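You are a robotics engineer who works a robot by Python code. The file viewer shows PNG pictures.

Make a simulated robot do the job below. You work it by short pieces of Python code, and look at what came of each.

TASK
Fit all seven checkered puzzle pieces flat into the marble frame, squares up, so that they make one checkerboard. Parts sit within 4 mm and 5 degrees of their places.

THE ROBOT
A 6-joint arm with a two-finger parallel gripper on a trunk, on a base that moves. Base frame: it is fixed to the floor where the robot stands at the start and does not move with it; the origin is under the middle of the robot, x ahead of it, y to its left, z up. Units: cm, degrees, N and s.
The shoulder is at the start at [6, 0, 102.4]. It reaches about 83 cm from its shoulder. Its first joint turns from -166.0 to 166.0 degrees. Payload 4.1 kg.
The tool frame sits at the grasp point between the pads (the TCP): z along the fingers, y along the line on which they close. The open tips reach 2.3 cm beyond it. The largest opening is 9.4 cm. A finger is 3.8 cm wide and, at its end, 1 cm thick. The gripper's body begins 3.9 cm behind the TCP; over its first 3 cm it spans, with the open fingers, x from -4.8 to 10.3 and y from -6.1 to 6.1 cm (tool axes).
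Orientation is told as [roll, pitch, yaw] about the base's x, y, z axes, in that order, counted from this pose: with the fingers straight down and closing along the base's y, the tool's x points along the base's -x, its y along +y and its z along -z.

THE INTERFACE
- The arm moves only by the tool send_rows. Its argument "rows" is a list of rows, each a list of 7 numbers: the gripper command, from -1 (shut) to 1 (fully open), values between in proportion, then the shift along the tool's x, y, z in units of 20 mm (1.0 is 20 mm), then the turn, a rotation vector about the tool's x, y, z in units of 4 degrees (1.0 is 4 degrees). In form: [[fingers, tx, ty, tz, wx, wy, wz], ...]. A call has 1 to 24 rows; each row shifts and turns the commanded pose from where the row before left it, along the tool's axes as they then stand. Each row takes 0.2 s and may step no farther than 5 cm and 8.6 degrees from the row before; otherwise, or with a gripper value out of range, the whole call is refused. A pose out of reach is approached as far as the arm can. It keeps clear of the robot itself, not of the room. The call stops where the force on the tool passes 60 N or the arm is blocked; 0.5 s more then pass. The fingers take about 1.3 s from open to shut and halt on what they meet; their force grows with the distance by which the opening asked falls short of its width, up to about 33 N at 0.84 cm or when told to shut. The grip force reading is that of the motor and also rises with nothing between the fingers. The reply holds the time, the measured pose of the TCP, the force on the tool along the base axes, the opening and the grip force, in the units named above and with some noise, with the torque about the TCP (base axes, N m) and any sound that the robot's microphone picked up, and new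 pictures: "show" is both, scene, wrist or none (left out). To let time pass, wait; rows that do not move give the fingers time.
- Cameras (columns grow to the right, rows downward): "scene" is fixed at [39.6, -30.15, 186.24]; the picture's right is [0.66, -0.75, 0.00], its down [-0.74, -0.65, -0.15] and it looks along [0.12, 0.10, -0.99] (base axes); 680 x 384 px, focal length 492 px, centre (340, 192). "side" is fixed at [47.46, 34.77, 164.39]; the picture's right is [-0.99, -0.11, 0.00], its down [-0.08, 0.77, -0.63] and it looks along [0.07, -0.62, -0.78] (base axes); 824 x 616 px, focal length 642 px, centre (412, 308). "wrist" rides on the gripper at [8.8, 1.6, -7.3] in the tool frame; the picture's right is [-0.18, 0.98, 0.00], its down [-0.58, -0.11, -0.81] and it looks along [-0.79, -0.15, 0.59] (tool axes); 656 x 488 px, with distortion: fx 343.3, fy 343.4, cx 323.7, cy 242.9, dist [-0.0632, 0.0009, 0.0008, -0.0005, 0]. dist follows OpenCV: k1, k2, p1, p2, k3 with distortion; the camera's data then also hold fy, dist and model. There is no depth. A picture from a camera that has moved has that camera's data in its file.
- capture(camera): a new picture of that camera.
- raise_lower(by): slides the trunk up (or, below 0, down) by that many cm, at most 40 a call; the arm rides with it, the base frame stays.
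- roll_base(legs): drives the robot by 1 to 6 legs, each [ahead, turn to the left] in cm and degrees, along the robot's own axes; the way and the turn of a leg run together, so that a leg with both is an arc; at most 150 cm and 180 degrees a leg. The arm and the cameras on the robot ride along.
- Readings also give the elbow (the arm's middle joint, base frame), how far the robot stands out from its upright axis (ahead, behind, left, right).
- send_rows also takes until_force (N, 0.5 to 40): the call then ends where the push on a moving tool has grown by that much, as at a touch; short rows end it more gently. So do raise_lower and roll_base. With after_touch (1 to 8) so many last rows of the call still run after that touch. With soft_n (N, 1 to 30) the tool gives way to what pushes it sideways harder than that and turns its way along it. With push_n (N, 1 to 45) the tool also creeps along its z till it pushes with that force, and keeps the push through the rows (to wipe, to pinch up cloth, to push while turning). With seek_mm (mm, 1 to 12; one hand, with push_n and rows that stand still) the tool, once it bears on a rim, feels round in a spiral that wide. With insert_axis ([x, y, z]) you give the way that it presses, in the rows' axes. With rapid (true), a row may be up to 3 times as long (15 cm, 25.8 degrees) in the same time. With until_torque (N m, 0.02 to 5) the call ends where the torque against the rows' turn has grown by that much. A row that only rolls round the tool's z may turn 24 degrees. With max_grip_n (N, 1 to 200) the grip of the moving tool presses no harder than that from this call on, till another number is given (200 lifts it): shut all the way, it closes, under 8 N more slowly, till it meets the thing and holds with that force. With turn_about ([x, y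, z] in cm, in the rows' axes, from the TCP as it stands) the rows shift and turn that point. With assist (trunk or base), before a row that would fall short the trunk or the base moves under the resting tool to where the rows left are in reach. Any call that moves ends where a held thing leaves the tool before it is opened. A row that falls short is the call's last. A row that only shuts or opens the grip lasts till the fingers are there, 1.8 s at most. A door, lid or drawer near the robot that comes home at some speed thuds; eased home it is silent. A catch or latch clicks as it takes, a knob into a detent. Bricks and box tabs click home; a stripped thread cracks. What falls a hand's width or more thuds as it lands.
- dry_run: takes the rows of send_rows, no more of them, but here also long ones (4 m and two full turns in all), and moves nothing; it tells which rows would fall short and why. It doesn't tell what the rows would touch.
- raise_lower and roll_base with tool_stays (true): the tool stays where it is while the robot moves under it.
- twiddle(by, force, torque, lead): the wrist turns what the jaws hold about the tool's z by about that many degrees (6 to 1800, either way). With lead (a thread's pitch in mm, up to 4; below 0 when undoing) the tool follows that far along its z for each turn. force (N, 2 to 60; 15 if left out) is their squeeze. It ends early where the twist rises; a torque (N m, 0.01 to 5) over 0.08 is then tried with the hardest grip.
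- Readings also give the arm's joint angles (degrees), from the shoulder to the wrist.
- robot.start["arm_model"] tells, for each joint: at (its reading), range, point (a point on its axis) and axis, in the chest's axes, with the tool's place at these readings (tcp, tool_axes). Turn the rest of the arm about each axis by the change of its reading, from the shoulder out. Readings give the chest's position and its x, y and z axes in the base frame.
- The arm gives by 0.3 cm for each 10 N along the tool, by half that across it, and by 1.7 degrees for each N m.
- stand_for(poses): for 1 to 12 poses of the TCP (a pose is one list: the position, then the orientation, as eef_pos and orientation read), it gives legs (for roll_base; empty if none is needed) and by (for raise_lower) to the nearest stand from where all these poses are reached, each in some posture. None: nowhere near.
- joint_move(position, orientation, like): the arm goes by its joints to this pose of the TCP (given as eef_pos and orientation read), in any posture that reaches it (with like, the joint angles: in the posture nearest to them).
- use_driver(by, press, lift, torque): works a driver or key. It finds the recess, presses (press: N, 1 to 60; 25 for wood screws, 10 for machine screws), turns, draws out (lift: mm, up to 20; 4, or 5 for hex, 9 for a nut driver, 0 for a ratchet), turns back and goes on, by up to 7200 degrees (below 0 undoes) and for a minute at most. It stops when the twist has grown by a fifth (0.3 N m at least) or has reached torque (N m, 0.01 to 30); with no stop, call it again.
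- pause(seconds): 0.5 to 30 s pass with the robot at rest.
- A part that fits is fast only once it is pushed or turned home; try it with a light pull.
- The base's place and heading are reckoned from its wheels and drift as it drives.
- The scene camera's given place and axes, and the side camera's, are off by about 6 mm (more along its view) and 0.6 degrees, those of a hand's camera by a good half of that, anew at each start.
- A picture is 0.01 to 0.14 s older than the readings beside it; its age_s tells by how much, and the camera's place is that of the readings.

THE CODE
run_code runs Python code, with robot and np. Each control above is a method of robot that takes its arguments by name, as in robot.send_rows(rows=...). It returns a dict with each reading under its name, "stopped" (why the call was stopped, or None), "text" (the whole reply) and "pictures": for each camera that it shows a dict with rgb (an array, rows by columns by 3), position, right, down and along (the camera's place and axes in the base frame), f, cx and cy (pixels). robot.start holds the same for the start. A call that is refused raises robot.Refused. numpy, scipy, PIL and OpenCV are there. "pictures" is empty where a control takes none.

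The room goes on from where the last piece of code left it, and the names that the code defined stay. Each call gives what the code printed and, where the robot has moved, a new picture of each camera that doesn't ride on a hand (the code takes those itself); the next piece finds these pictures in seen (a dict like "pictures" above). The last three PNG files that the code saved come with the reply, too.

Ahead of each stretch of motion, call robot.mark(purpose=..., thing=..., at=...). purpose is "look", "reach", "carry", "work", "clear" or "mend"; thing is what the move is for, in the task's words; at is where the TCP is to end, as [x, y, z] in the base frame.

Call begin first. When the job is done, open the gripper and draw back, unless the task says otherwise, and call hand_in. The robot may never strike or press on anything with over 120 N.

Request:
begin()

```text
The code runs in /workdir/runs/start0.
t: 0.0
eef_pos: [26.02, -34.26, 113.53]
orientation: [-0.1, 0.0, -0.1]
wrist_force: [0.9, 0.3, 0.1]
moment: [-0.01, 0.0, 0.03]
grip_width: 9.41
grasp_force: 0.0
joint angles: [59.7, 4.1, 0.0, 95.5, 0.0, 80.4, -59.7]
elbow: [8.98, -5.02, 133.29]
trunk travel left (down, up): [-45.4, 13.6]
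robot x, y, heading: [-0.22, -0.33, 0.1]
stands out: [31.1, 25.5, 26.8, 40.3]
chest position: [-0.09, -0.01, 102.48]
chest axes: [[1.0, 0.0, 0.0], [0.0, 1.0, 0.0], [0.0, 0.0, 1.0]]
at 0 s; pictures: scene, side
```

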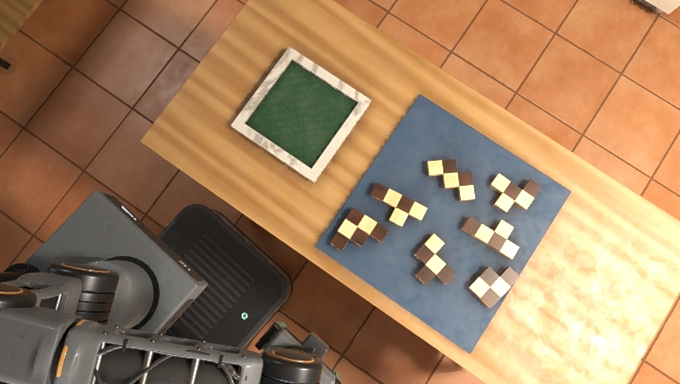

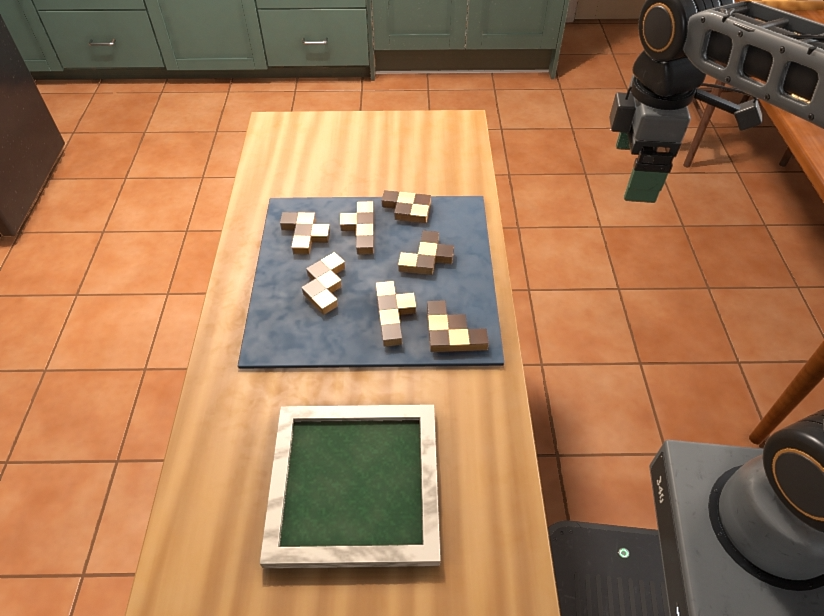

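```python
import cv2, pickle
from PIL import Image
st=robot.start
print(st.keys())
print(st['arm_model'])
P=st['pictures']
for k,v in P.items():
    print(k,{a:b for a,b in v.items() if a!='rgb'})
def save(name,img): Image.fromarray(np.ascontiguousarray(img)).save(name)
def crop(img,x0,y0,x1,y1,s):
    return cv2.resize(img[y0:y1,x0:x1],None,fx=s,fy=s,interpolation=cv2.INTER_CUBIC)
save('a.png',crop(P['scene']['rgb'],310,130,560,330,5))
save('b.png',crop(P['side']['rgb'],260,170,510,370,5))
w=robot.capture(camera='wrist')
print(w.keys()); print(w['text'])
save('c.png',w['pictures']['wrist']['rgb'])
```

```text
dict_keys(['stopped', 'text', 't', 'eef_pos', 'orientation', 'wrist_force', 'moment', 'grip_width', 'grasp_force', 'joint angles', 'elbow', 'trunk travel left (down, up)', 'robot x, y, heading', 'stands out', 'chest position', 'chest axes', 'pictures', 'arm_model'])
{'at': [59.71, 4.09, 0.0, 95.48, 0.0, 80.43, -59.71], 'range': [[-164.0, 164.0], [-84.0, 118.0], [0.0, 0.0], [2.0, 147.0], [-164.0, 164.0], [-115.0, 115.0], [-172.0, 172.0]], 'point': [[6.0, 0.0, -16.08], [6.0, 0.0, 0.01], [6.34, -0.58, 9.35], [8.95, -5.04, 30.89], [14.61, -14.74, 32.67], [26.0, -34.24, 28.86], [26.0, -34.24, 21.86]], 'axis': [[0.0, 0.0, -1.0], [0.8635, 0.5043, 0.0], [0.0, 0.0, 0.0], [0.8635, 0.5043, 0.0], [0.4973, -0.8515, -0.1663], [0.8635, 0.5043, -0.0001], [0.0, -0.0001, -1.0]], 'slides': [False, False, False, False, False, False, False], 'tcp': [26.0, -34.24, 11.16], 'tool_axes': [[-1.0, 0.0, 0.0], [0.0, 1.0, -0.0001], [0.0, -0.0001, -1.0]]}
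scene {'position': array([ 39.6 , -30.15, 186.24]), 'right': array([ 0.6607, -0.7506,  0.    ]), 'down': array([-0.7417, -0.6529, -0.1536]), 'along': array([ 0.1153,  0.1015, -0.9881]), 'f': 491.8, 'cx': 340.0, 'cy': 192.0, 'age_s': 0.075}
wrist {'position': array([ 17.11, -32.83, 120.84]), 'right': array([ 1.843e-01,  9.829e-01, -3.000e-04]), 'down': array([ 0.5817, -0.1089,  0.8061]), 'along': array([ 0.7922, -0.1487, -0.5918]), 'f': 343.3, 'cx': 323.7, 'cy': 242.9, 'fy': 343.4, 'dist': array([-0.0632,  0.0009,  0.0008, -0.0005,  0.    ]), 'model': 'radial', 'age_s': 0.044}
side {'position': array([ 47.46,  34.77, 164.39]), 'right': array([-0.994 , -0.1089,  0.    ]), 'down': array([-0.0847,  0.773 , -0.6287]), 'along': array([ 0.0685, -0.625 , -0.7776]), 'f': 641.7, 'cx': 412.0, 'cy': 308.0, 'age_s': 0.111}
dict_keys(['stopped', 'text', 'taken', 'pictures'])
taken
at 0 s; pictures: a.png, b.png, c.png
```

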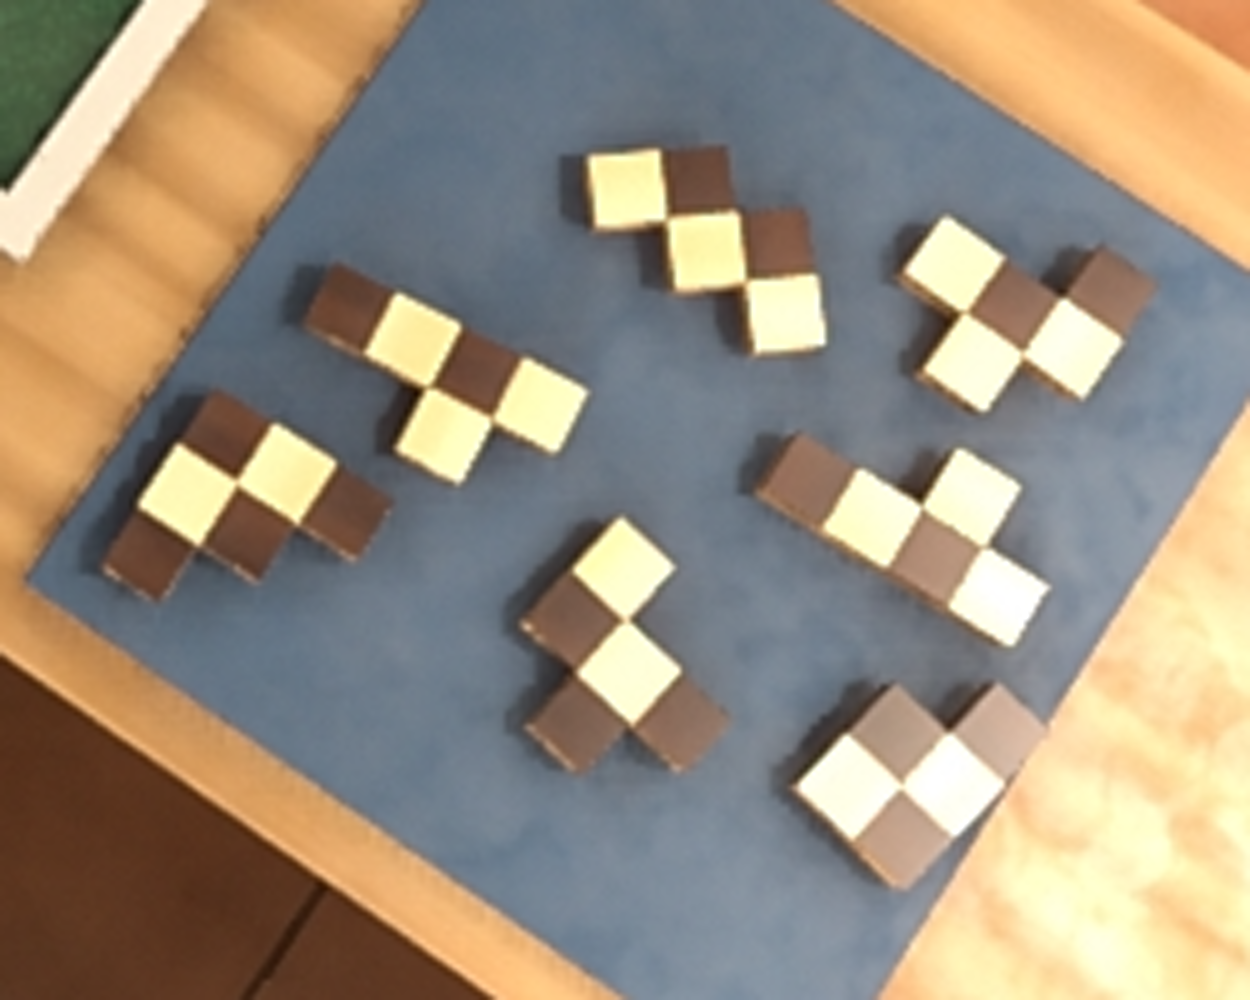

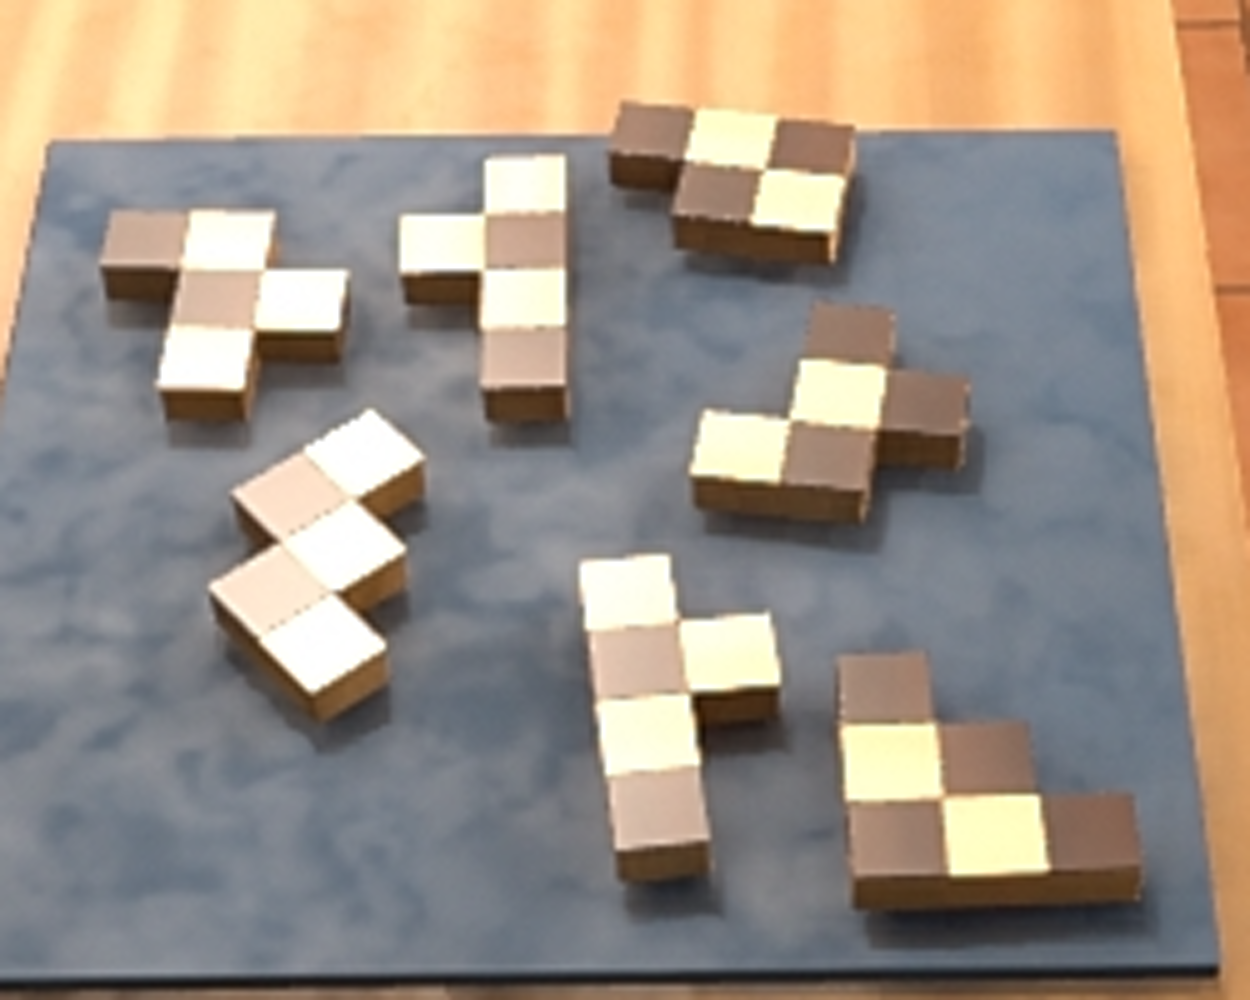

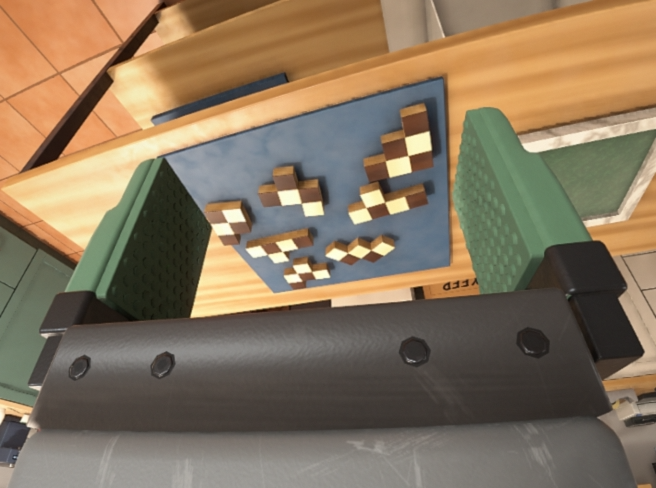

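```python
def avgcap(cam,n=8):
    ims=[];p=None
    for i in range(n):
        p=robot.capture(camera=cam)['pictures'][cam]; ims.append(p['rgb'].astype(np.float32))
    p=dict(p); p['rgbf']=np.mean(ims,0); p['rgb']=np.clip(p['rgbf']+.5,0,255).astype(np.uint8); p['sd']=np.std(ims,0).mean()
    return p
S0=avgcap('scene'); D0=avgcap('side'); W0=avgcap('wrist')
print(S0['sd'],D0['sd'],W0['sd'])
def ray(c,uv):
    uv=np.atleast_2d(np.array(uv,float))
    if 'dist' in c:
        K=np.array([[c['f'],0,c['cx']],[0,c['fy'],c['cy']],[0,0,1]])
        n=cv2.undistortPoints(uv.reshape(-1,1,2),K,np.array(c['dist'])).reshape(-1,2)
    else: n=(uv-[c['cx'],c['cy']])/c['f']
    d=n[:,:1]*c['right']+n[:,1:]*c['down']+c['along']
    return d/np.linalg.norm(d,axis=1,keepdims=True)
def onz(c,uv,z):
    d=ray(c,uv); t=(z-c['position'][2])/d[:,2]
    return c['position']+d*t[:,None]
def proj(c,X):
    X=np.atleast_2d(np.array(X,float))-c['position']
    q=np.stack([X@c['right'],X@c['down'],X@c['along']],1)
    x=q[:,0]/q[:,2];y=q[:,1]/q[:,2]
    if 'dist' in c:
        k1,k2,p1,p2,k3=c['dist'];r2=x*x+y*y;g=1+k1*r2+k2*r2**2+k3*r2**3
        x,y=x*g+2*p1*x*y+p2*(r2+2*x*x),y*g+p1*(r2+2*y*y)+2*p2*x*y
    return np.stack([x*c['f']+c['cx'],y*c.get('fy',c['f'])+c['cy']],1)
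def tri(obs):
    A=np.zeros((3,3));b=np.zeros(3)
    for c,uv in obs:
        d=ray(c,uv)[0];M=np.eye(3)-np.outer(d,d);A+=M;b+=M@c['position']
    X=np.linalg.solve(A,b)
    return X,[np.round(proj(c,X)[0]-uv,1) for c,uv in obs]
sa=lambda X,Y:np.array([310+(X+.5)/5-.5,130+(Y+.5)/5-.5])
sb=lambda X,Y:np.array([260+(X+.5)/5-.5,170+(Y+.5)/5-.5])
for a,b in [((237,482),(944,798)),((492,417),(679,623)),((430,385),(689,693)),((667,217),(333,592)),((746,282),(352,500)),((1025,353),(264,269)),((624,619),(789,420)),((901,787),(766,168)),((921,512),(484,270))]:
    print(tri([(S0,sa(*a)),(D0,sb(*b))]))
save('a.png',crop(S0['rgb'],220,35,385,195,7))
save('b.png',crop(D0['rgb'],250,395,455,580,6))
save('c.png',crop(W0['rgb'],190,70,460,300,5))
```

```text
0.7101055 0.7244001 3.7501054
(array([ 48.49501294, -26.99740173,  82.98433065]), [array([-0.3,  0.3]), array([-0.5, -0.1])])
(array([ 57.72486341, -33.27814685,  83.00616053]), [array([-0.1,  0.1]), array([-0.2, -0.1])])
(array([ 57.04465357, -30.43265659,  82.9027473 ]), [array([-0.1,  0.1]), array([-0.3, -0.1])])
(array([ 69.32449793, -33.35517431,  82.99487661]), [array([ 0.1, -0.2]), array([0.2, 0. ])])
(array([ 69.48170865, -37.69036657,  82.79221573]), [array([ 0.3, -0.3]), array([0.5, 0.1])])
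(array([ 74.85371854, -48.4980147 ,  82.9006352 ]), [array([ 0.1, -0.2]), array([0.2, 0. ])])
(array([ 54.96839757, -42.86612971,  83.05354997]), [array([ 0.2, -0.2]), array([0.3, 0. ])])
(array([ 57.20964008, -55.84492616,  82.98836163]), [array([ 0.1, -0.1]), array([0.1, 0. ])])
(array([ 66.78979346, -49.42809118,  82.77432175]), [array([ 0.4, -0.5]), array([0.7, 0.2])])
at 0 s; pictures: a.png, b.png, c.png
```

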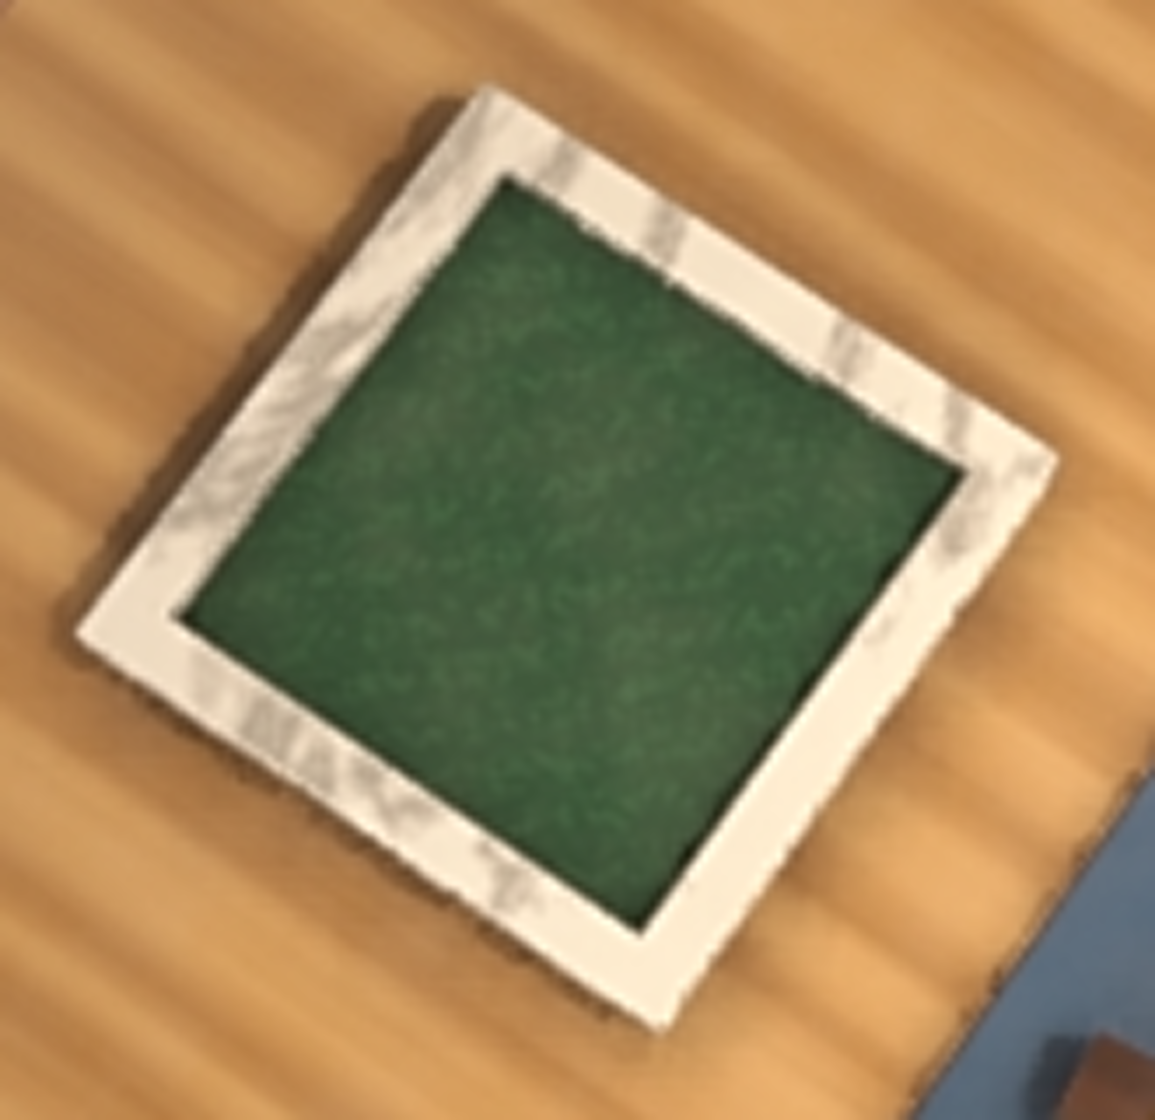

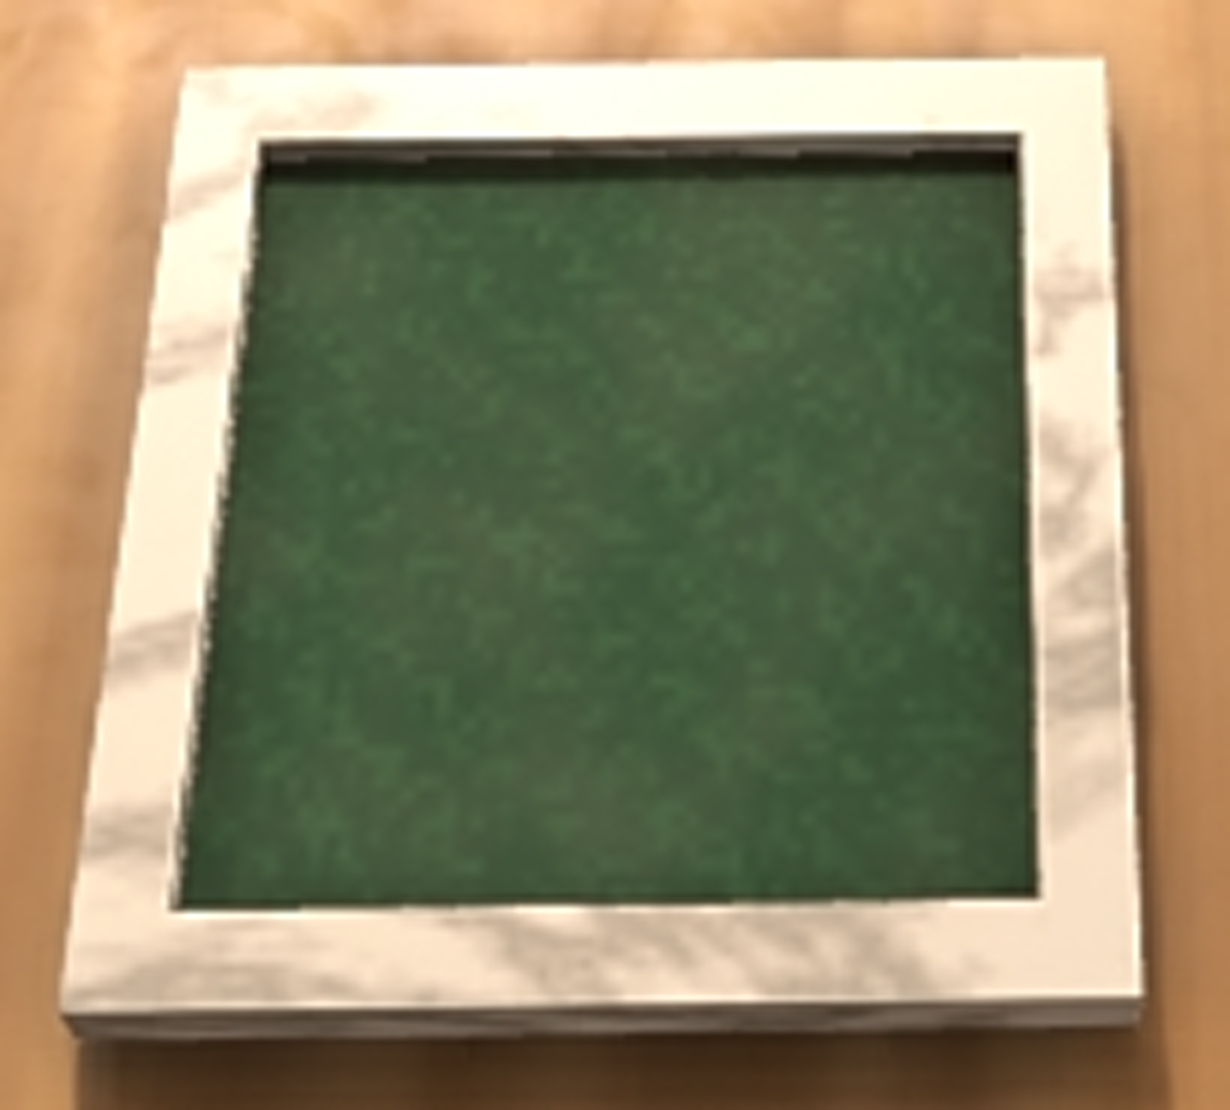

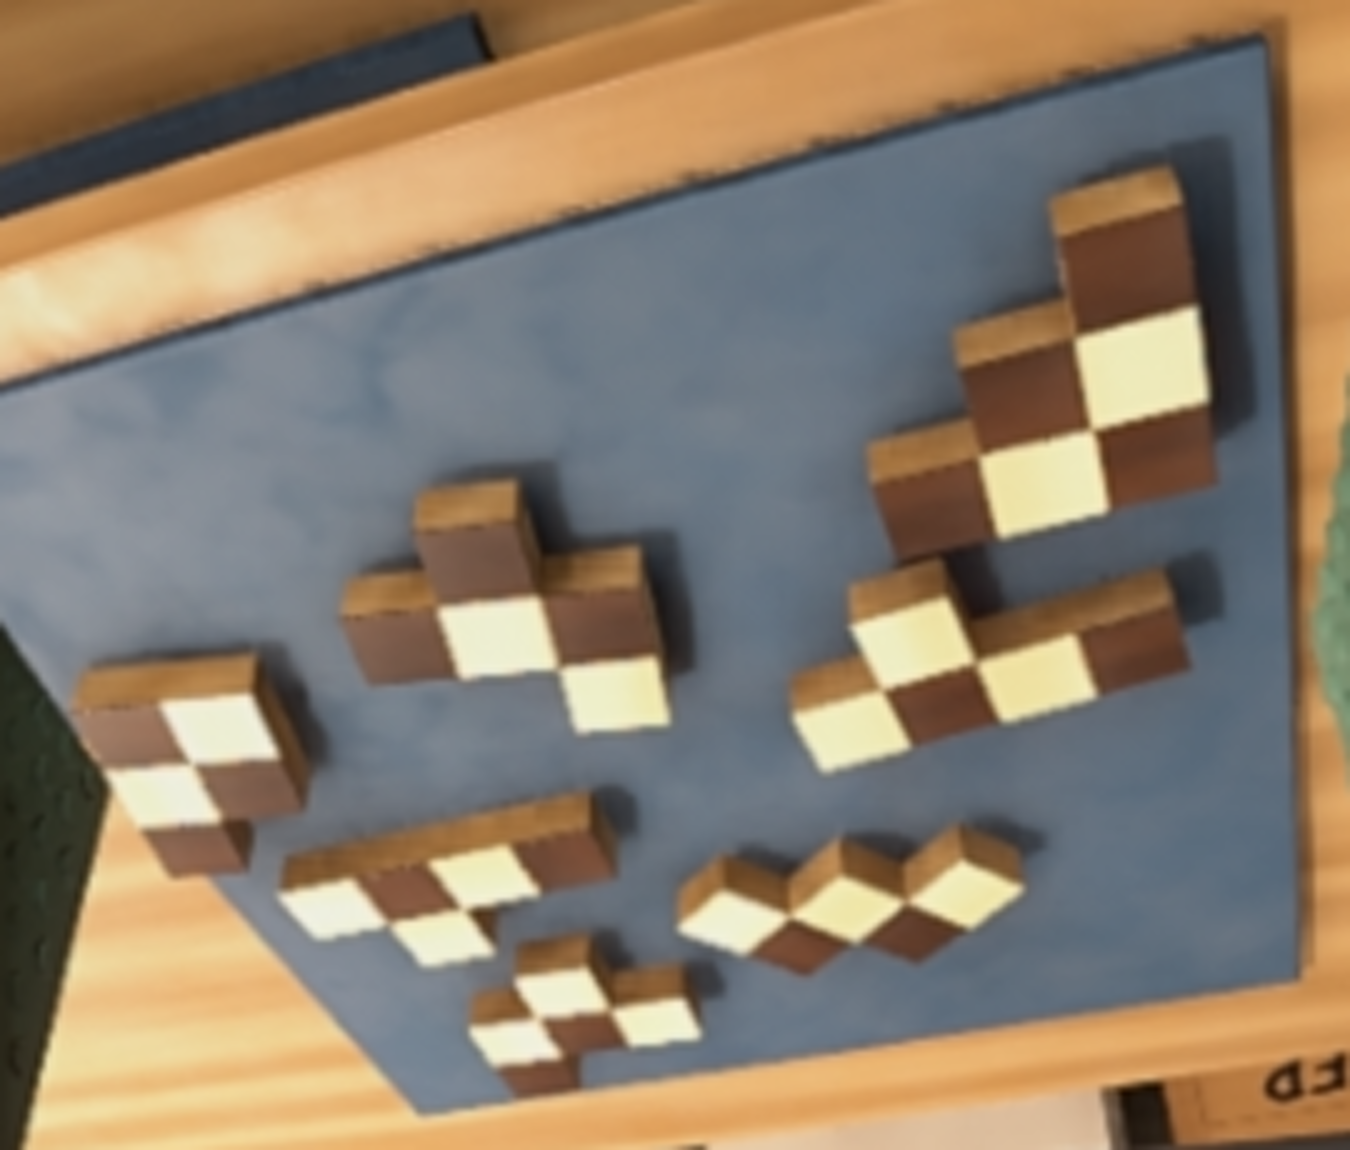

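```python
fa=lambda X,Y:np.array([220+(X+.5)/7-.5,35+(Y+.5)/7-.5])
fb=lambda X,Y:np.array([250+(X+.5)/6-.5,395+(Y+.5)/6-.5])
inn=[((506,174),(172,910)),((967,470),(259,143)),((641,936),(1023,131)),((173,620),(1041,898))]
out=[((486,83),(62,1012)),((1060,457),(186,69)),((663,1034),(1103,58)),((74,633),(1143,995))]
for L in (inn,out):
    Q=[]
    for a,b in L:
        X,r=tri([(S0,fa(*a)),(D0,fb(*b))]);print(X.round(2),r);Q.append(X)
    Q=np.array(Q);e=np.roll(Q,-1,0)-Q
    print(np.linalg.norm(e,axis=1),np.degrees(np.arctan2(e[:,1],e[:,0])),Q.mean(0))
def ortho(c,z,x0,x1,y0,y1,s,key='rgb'):
    # picture: up = +x, left = +y
    xs=np.arange(x1,x0,-1/s);ys=np.arange(y1,y0,-1/s)
    Xg,Yg=np.meshgrid(xs,ys,indexing='ij')
    uv=proj(c,np.stack([Xg.ravel(),Yg.ravel(),np.full(Xg.size,z)],1)).reshape(Xg.shape+(2,)).astype(np.float32)
    return cv2.remap(c[key],uv[...,0],uv[...,1],cv2.INTER_CUBIC)
save('a.png',ortho(S0,82.95,35,85,-65,15,16))
save('b.png',ortho(D0,82.95,35,85,-65,15,16))
save('c.png',ortho(W0,82.95,35,85,-65,15,16))
# heights
def height(c,top,bot,z):
    X=onz(c,top,z)[0]
    hs=np.linspace(0,4,401);e=[np.linalg.norm(proj(c,X-[0,0,h])[0]-bot) for h in hs];return hs[np.argmin(e)],min(e)
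print(height(D0,sb(850,877),sb(855,911),82.95),height(D0,sb(1141,869),sb(1138,902),82.95),height(D0,sb(482,388),sb(485,421),82.95))
print('frame in',height(D0,fb(640,137),fb(640,156),82),'out',height(D0,fb(640,1003),fb(640,1030),82))
print('mat',tri([(S0,sa(27,580)),(D0,sb(1218,965))]))
```

```text
[67.49  8.82 81.15] [array([ 0.2, -0.3]), array([0.6, 0.1])]
[69.56 -9.06 82.07] [array([ 0.2, -0.3]), array([0.5, 0.1])]
[ 51.43 -11.36  82.18] [array([-0.3,  0.3]), array([-0.6, -0.2])]
[49.27  6.62 81.45] [array([-0.5,  0.4]), array([-1.2, -0.3])]
[18.0183304  18.27533766 18.11843039 18.36068772] [ -83.41748893 -172.7691725    96.84868183    6.88801564] [59.43506948 -1.24649445 81.70987572]
[69.23 11.25 81.51] [array([ 0.1, -0.1]), array([0.3, 0. ])]
[ 71.85 -10.95  81.92] [array([ 0.2, -0.2]), array([0.4, 0.1])]
[ 49.66 -13.84  81.73] [array([-0.2,  0.2]), array([-0.4, -0.1])]
[46.91  8.52 81.83] [array([-0.4,  0.3]), array([-0.9, -0.2])]
[22.35965992 22.37290183 22.53431635 22.48970236] [ -83.26915936 -172.57524111   97.02779887    6.96794285] [59.41107292 -1.25725901 81.74971081]
(np.float64(1.84), np.float64(1.266435268832138)) (np.float64(1.77), np.float64(0.4565193270416724)) (np.float64(1.69), np.float64(0.02994027442626289))
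frame in (np.float64(0.93), np.float64(0.42074486595234806)) out (np.float64(1.72), np.float64(0.9226729953822344))
mat (array([ 39.56066648, -22.95479402,  80.93616721]), [array([-0.5,  0.4]), array([-0.9, -0.2])])
at 0 s; pictures: a.png, b.png, c.png
```

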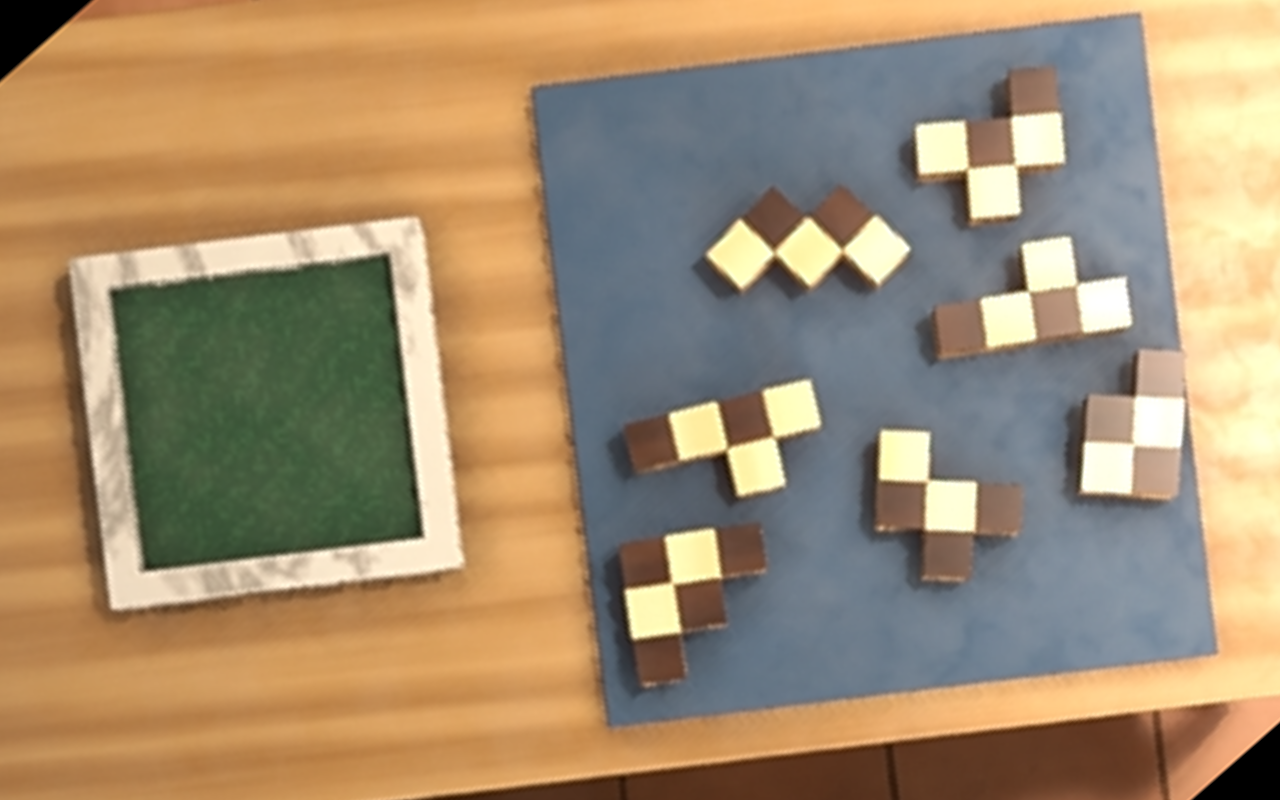

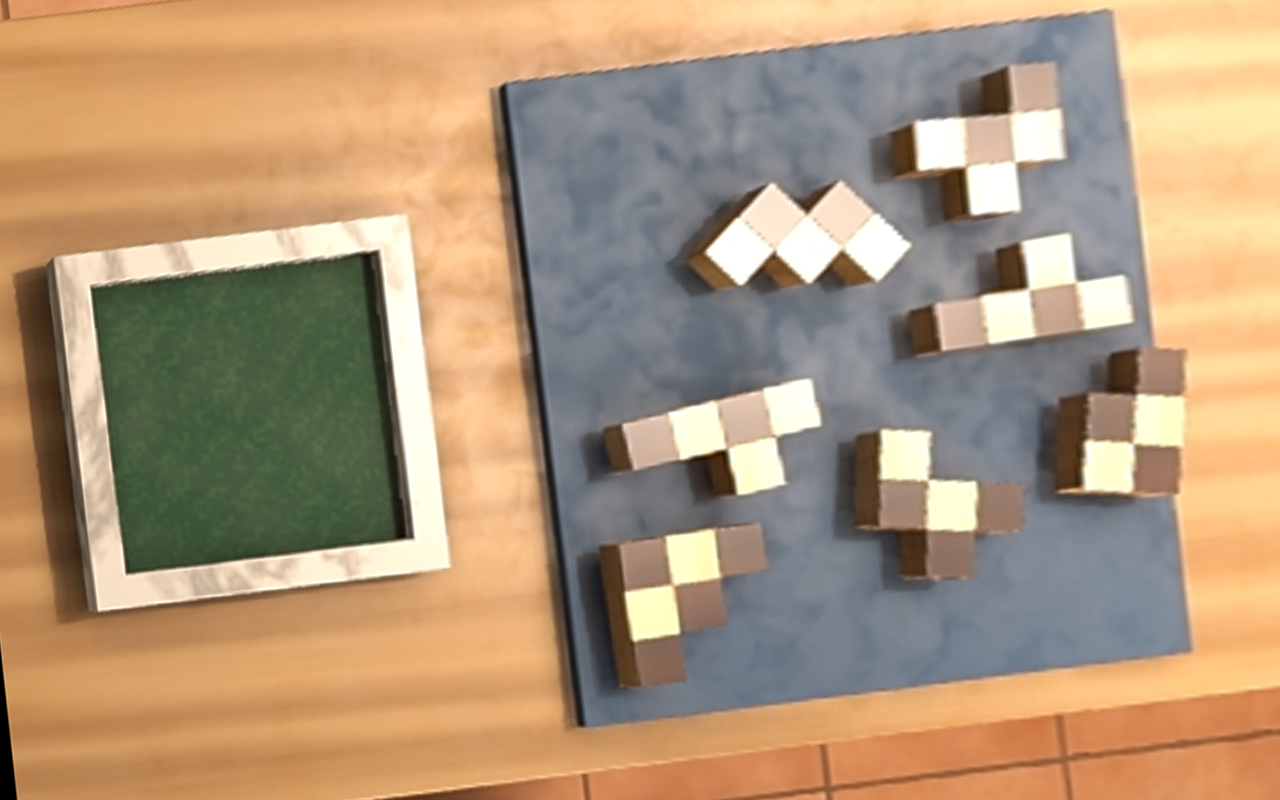

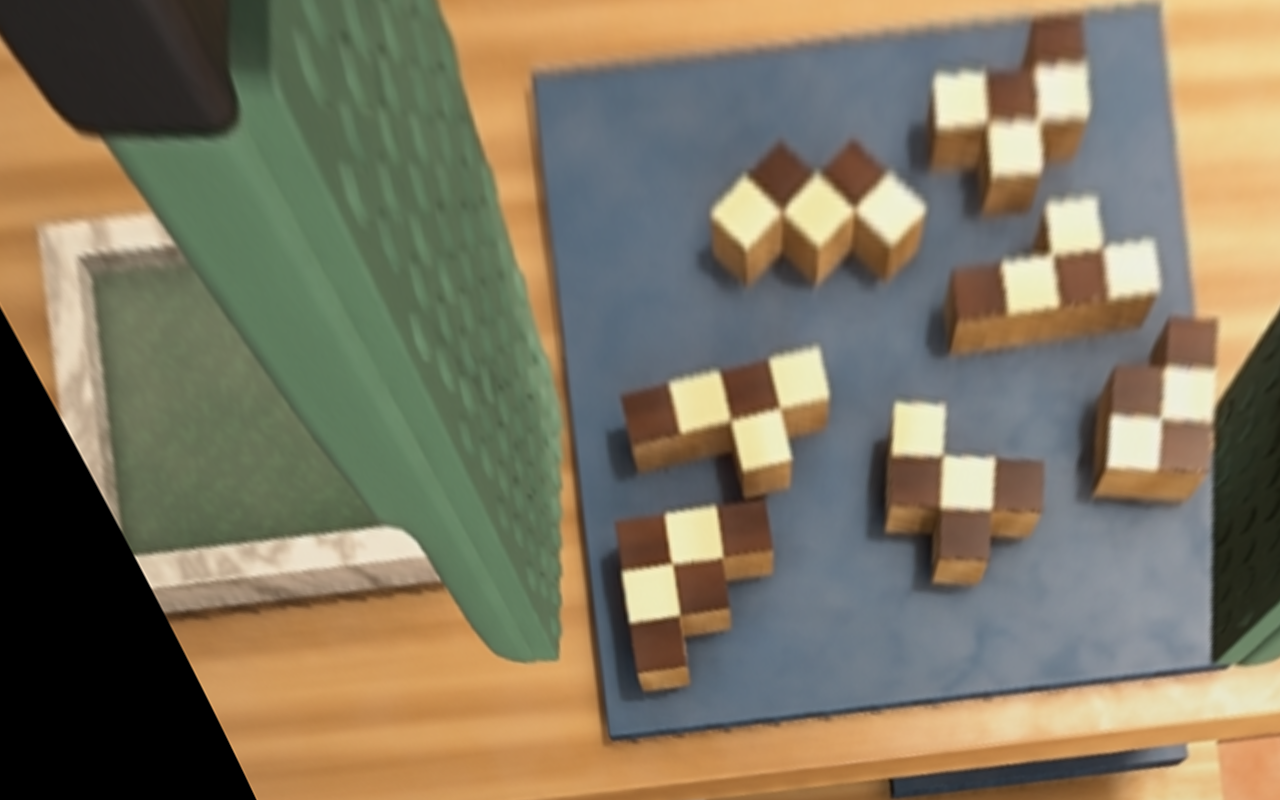

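```python
g=lambda im,gm:(255*(im/255.)**gm).astype(np.uint8)
save('a.png',g(crop(S0['rgb'],0,120,520,384,3),.7))
save('b.png',g(crop(W0['rgb'],0,0,656,320,2),.8))
save('c.png',g(crop(D0['rgb'],500,0,824,616,2),.7))
print('table edge',onz(S0,[(141,141),(488,383),(247,0)],80.5).round(1))
print('base',onz(S0,[(197,204),(240,228),(288,275),(290,295),(250,345),(160,235)],25).round(1))
print('base led',tri([(S0,np.array([244.5,316])),(D0,np.array([623.5,552.5]))]))
print('trunk corner',tri([(S0,np.array([207,283])),(D0,np.array([666,441]))]))
print(onz(S0,[(97,192),(207,283)],84))
shapes={'A':["DLD","LD.","D.."],'B':["DLDL","..L."],'C':["LD.",".LD","..L"],'D':["L..","DLD",".D."],'E':["..D","LDL",".L."],'F':["..L.","DLDL"],'G':[".D","DL","LD"]}
# piece axes: i along +x (up), j along +y (left); cell centres at integer (i,j)
cells={k:[(-r,-c,ch) for r,row in enumerate(v) for c,ch in enumerate(row) if ch!='.'] for k,v in shapes.items()}
def rotc(i,j,q):
    for _ in range(q%4): i,j=-j,i
    return i,j
sols=[]
for par in (0,1):
    pl={}
    for k,cs in cells.items():
        pl[k]=[]
        for q in range(4):
            rc=[rotc(i,j,q)+(ch,) for i,j,ch in cs]
            for a in range(-4,10):
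                for b in range(-4,10):
                    cc=[(i+a,j+b,ch) for i,j,ch in rc]
                    if all(0<=i<6 and 0<=j<6 and ((i+j+par)%2==0)==(ch=='D') for i,j,ch in cc):
                        pl[k].append((q,a,b,frozenset((i,j) for i,j,_ in cc)))
    def rec(used,left,cur):
        if not left: sols.append(dict(cur));return
        f=next((i,j) for i in range(6) for j in range(6) if (i,j) not in used)
        for k in left:
            for p in pl[k]:
                if f in p[3] and not(p[3]&used): rec(used|p[3],left-{k},cur+[(k,p)])
    rec(frozenset(),set(cells),[])
print(len(sols))
for s in sols:
    G={c:k for k,p in s.items() for c in p[3]}
    print({k:p[:3] for k,p in sorted(s.items())})
    for i in range(5,-1,-1): print(' '.join(G[(i,j)] for j in range(5,-1,-1)))
```

```text
table edge [[ 31.4  21.3  80.5]
 [ 42.2 -68.3  80.5]
 [ 71.5  26.6  80.5]]
base [[ 24.2  19.2  25. ]
 [ 27.8   3.1  25. ]
 [ 26.9 -18.9  25. ]
 [ 22.7 -23.7  25. ]
 [  2.8 -24.6  25. ]
 [  8.8  21.2  25. ]]
base led (array([  7.00881588, -16.78117512,  21.44016129]), [array([-1.3,  0.9]), array([-2.4, -0.6])])
trunk corner (array([ 17.91251262, -11.09029504,  82.63921062]), [array([-5.3,  3.5]), array([-9.5, -1.8])])
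[[ 17.75161451  18.72714893  84.        ]
 [ 19.42231721 -11.675821    84.        ]]
4
{'A': (2, 0, 2), 'B': (0, 5, 3), 'C': (1, 0, 5), 'D': (0, 5, 4), 'E': (0, 4, 2), 'F': (3, 5, 4), 'G': (0, 2, 1)}
F D B B B B
F D D D B E
F F D E E E
F C C A E G
C C A A G G
C A A A G G
{'A': (0, 5, 3), 'B': (2, 0, 2), 'C': (3, 5, 0), 'D': (2, 0, 1), 'E': (2, 1, 3), 'F': (1, 0, 1), 'G': (2, 3, 4)}
G G A A A C
G G A A C C
G E A C C F
E E E D F F
E B D D D F
B B B B D F
{'A': (3, 3, 0), 'B': (1, 2, 5), 'C': (2, 0, 0), 'D': (1, 1, 5), 'E': (1, 3, 4), 'F': (0, 1, 5), 'G': (1, 4, 2)}
B E E G G G
B B E E G G
B D E A A A
B D D C A A
D D F C C A
F F F F C C
{'A': (1, 2, 5), 'B': (3, 3, 0), 'C': (0, 5, 5), 'D': (3, 4, 0), 'E': (3, 2, 1), 'F': (2, 4, 0), 'G': (3, 1, 3)}
C C F F F F
A C C F D D
A A C D D B
A A A E D B
G G E E B B
G G G E E B
at 0 s; pictures: a.png, b.png, c.png
```

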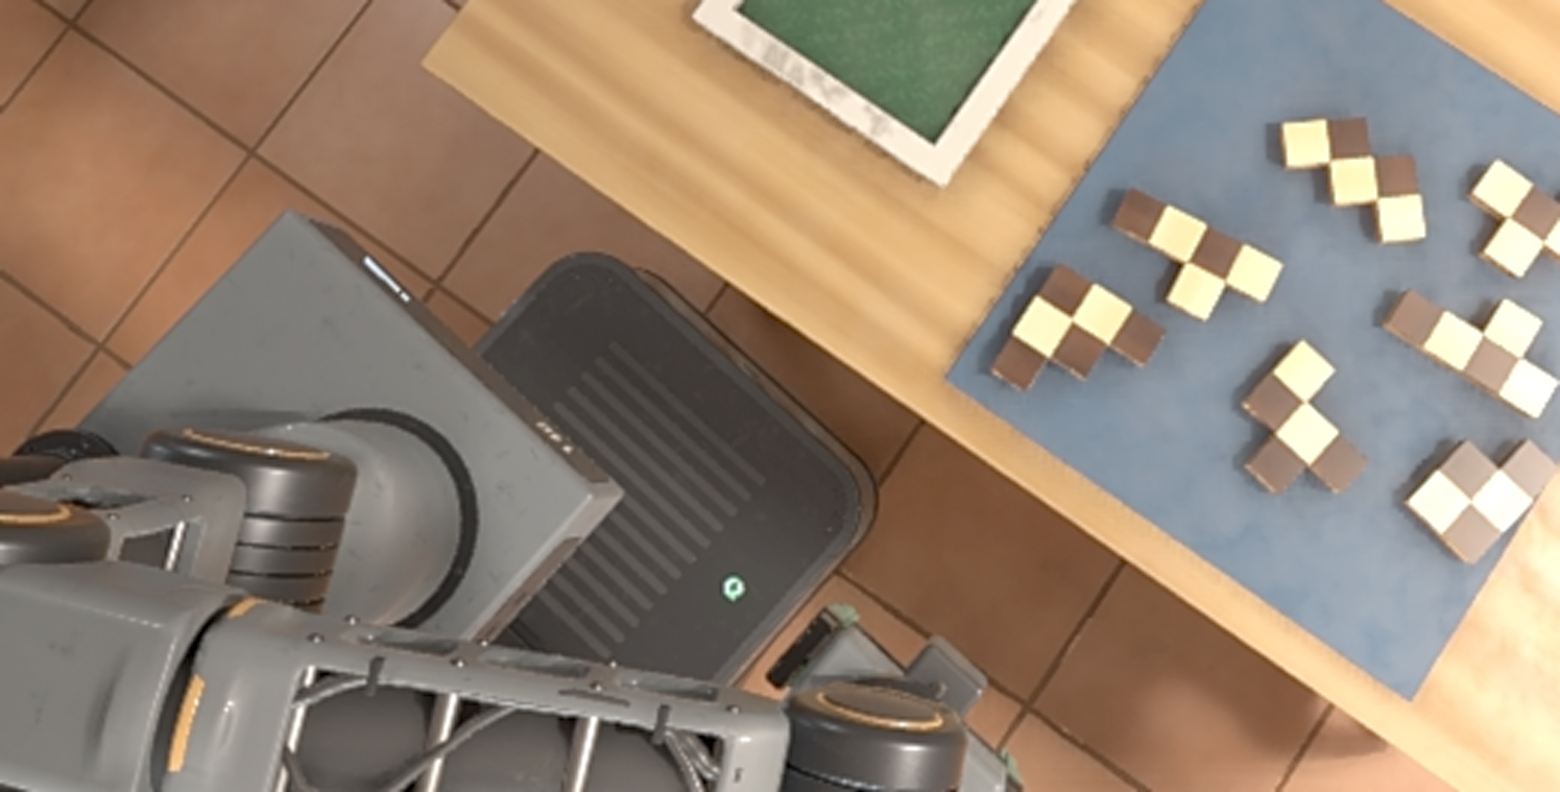

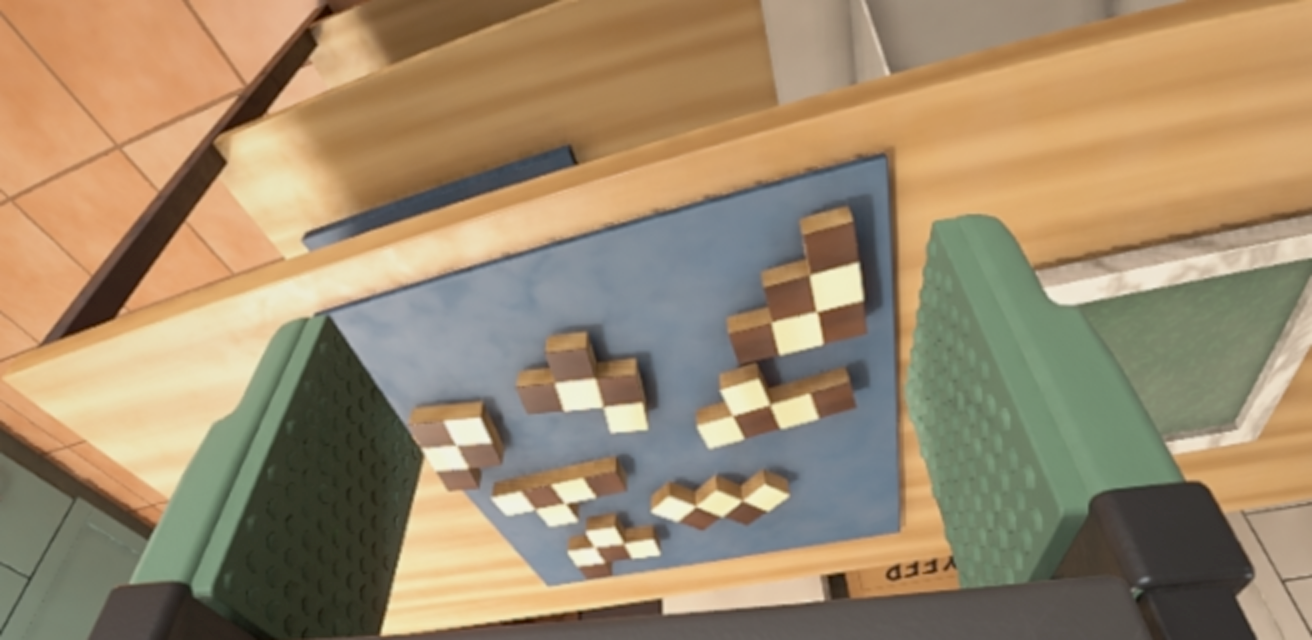

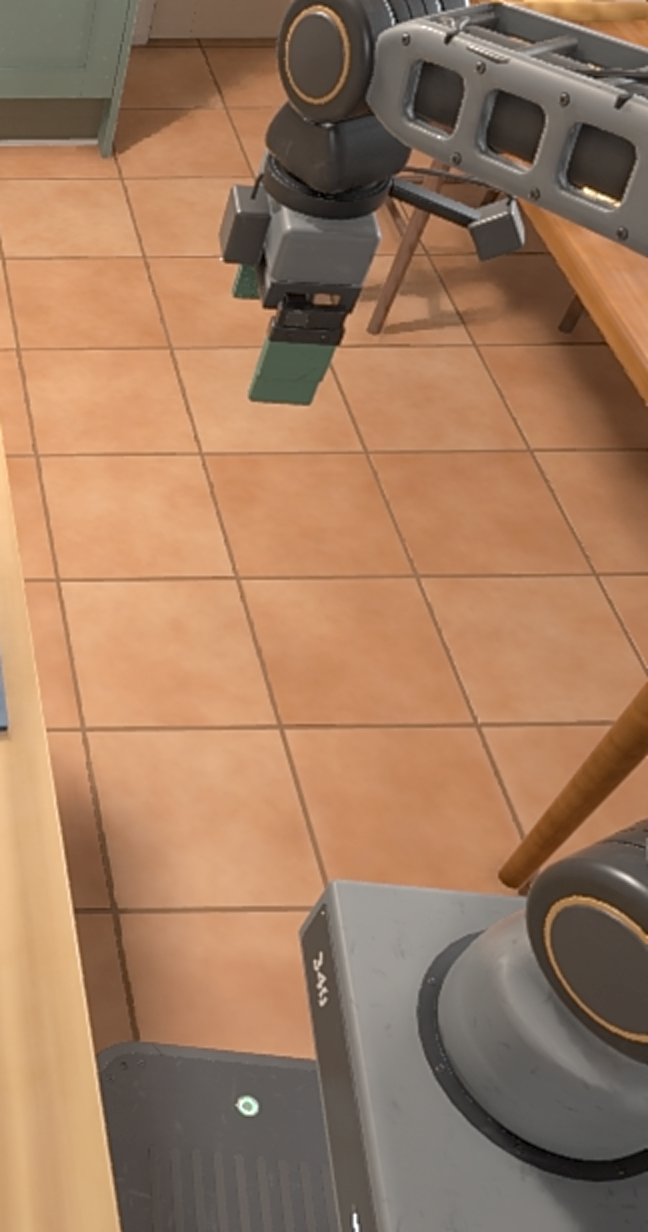

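```python
th=np.radians(6.9)
uv_=lambda X:np.stack([X[...,0]*np.cos(th)+X[...,1]*np.sin(th),-X[...,0]*np.sin(th)+X[...,1]*np.cos(th),X[...,2]],-1).round(1)
print('table corners side',uv_(onz(D0,[(486,110),(252,112),(556,612)],80.5)))
print('dining leg',onz(D0,[(755,441),(687,166),(783,165)],0).round(1),'top',onz(D0,[(762,105),(823,195)],75).round(1))
for z in (20,40,60): print(z,onz(D0,[(823,355)],z).round(1))
print('wrist table corner',uv_(onz(W0,[(1,186),(300,85)],80.5)))
for name,p in [('legtop',(32,166)),('sh1',(107.5,71.5)),('sh1b',(290,0)),('sh2',(155,12.5)),('sh2b',(190,0)),('foot',(162,3))]:
    d=ray(W0,p)[0]
    print(name,[tuple(uv_(W0['position']+d*((u-uv_(W0['position'])[0])/(d[0]*np.cos(th)+d[1]*np.sin(th))))) for u in (34,36,38,40,42)])
ca=lambda X,Y:((X+.5)/3-.5,120+(Y+.5)/3-.5)
B=onz(S0,[ca(*p) for p in [(485,345),(555,265),(585,252),(625,262),(730,345),(850,465),(865,500),(850,548),(725,682)]],21.4);print(B.round(1),np.hypot(B[:,0],B[:,1]).round(1))
B=onz(S0,[ca(*p) for p in [(640,268),(680,290),(770,375),(865,470),(880,500),(865,535)]],8);print(B.round(1),np.hypot(B[:,0],B[:,1]).round(1))
r=robot.stand_for(poses=[[76,-46,84,0,0,0],[66,6,84,0,0,0],[57,-56,84,0,0,0],[76,-46,92,0,0,0],[66,6,92,0,0,0]])
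print(r)
```

```text
table corners side [[ 33.3 -95.9  80.5]
 [ 85.6 -95.7  80.5]
 [ 33.6   8.7  80.5]]
dining leg [[ -39.5  -59.9    0. ]
 [ -39.8 -182.2    0. ]
 [ -78.2 -187.1    0. ]] top [[ -21.6 -108.7   75. ]
 [ -26.7  -76.6   75. ]]
20 [[-53.2 -77.1  20. ]]
40 [[-39.3 -61.6  40. ]]
60 [[-25.3 -46.1  60. ]]
wrist table corner [[ 33.1 -98.8  80.5]
 [ 33.2 -44.1  80.5]]
legtop [(np.float64(34.0), np.float64(-95.5), np.float64(75.8)), (np.float64(36.0), np.float64(-101.3), np.float64(71.5)), (np.float64(38.0), np.float64(-107.0), np.float64(67.2)), (np.float64(40.0), np.float64(-112.8), np.float64(62.9)), (np.float64(42.0), np.float64(-118.6), np.float64(58.6))]
sh1 [(np.float64(34.0), np.float64(-94.0), np.float64(43.5)), (np.float64(36.0), np.float64(-99.7), np.float64(36.2)), (np.float64(38.0), np.float64(-105.3), np.float64(28.8)), (np.float64(40.0), np.float64(-111.0), np.float64(21.4)), (np.float64(42.0), np.float64(-116.6), np.float64(14.1))]
sh1b [(np.float64(34.0), np.float64(-48.2), np.float64(44.1)), (np.float64(36.0), np.float64(-49.5), np.float64(36.8)), (np.float64(38.0), np.float64(-50.8), np.float64(29.5)), (np.float64(40.0), np.float64(-52.1), np.float64(22.2)), (np.float64(42.0), np.float64(-53.4), np.float64(14.9))]
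sh2 [(np.float64(34.0), np.float64(-94.2), np.float64(7.5)), (np.float64(36.0), np.float64(-99.8), np.float64(-3.3)), (np.float64(38.0), np.float64(-105.5), np.float64(-14.1)), (np.float64(40.0), np.float64(-111.2), np.float64(-24.9)), (np.float64(42.0), np.float64(-116.8), np.float64(-35.7))]
sh2b [(np.float64(34.0), np.float64(-80.8), np.float64(10.9)), (np.float64(36.0), np.float64(-85.2), np.float64(0.4)), (np.float64(38.0), np.float64(-89.6), np.float64(-10.0)), (np.float64(40.0), np.float64(-94.0), np.float64(-20.5)), (np.float64(42.0), np.float64(-98.4), np.float64(-31.0))]
foot [(np.float64(34.0), np.float64(-94.7), np.float64(-1.1)), (np.float64(36.0), np.float64(-100.5), np.float64(-12.7)), (np.float64(38.0), np.float64(-106.2), np.float64(-24.3)), (np.float64(40.0), np.float64(-111.9), np.float64(-35.9)), (np.float64(42.0), np.float64(-117.6), np.float64(-47.5))]
[[  8.5  22.1  21.4]
 [ 20.1  22.5  21.4]
 [ 23.4  21.   21.4]
 [ 25.5  16.8  21.4]
 [ 26.5   1.6  21.4]
 [ 25.6 -17.3  21.4]
 [ 23.9 -21.1  21.4]
 [ 19.  -23.4  21.4]
 [ -0.3 -22.8  21.4]] [23.7 30.2 31.4 30.6 26.6 30.9 31.9 30.1 22.8]
[[ 25.1  18.8   8. ]
 [ 26.3  13.3   8. ]
 [ 26.   -1.9   8. ]
 [ 25.2 -18.    8. ]
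 [ 23.8 -21.7   8. ]
 [ 19.6 -23.1   8. ]] [31.3 29.5 26.1 31.  32.2 30.3]
{'stopped': None, 'text': 'legs: None\nby: None', 'legs': None, 'by': None, 'pictures': {}}
at 0 s; pictures: scene, side
```

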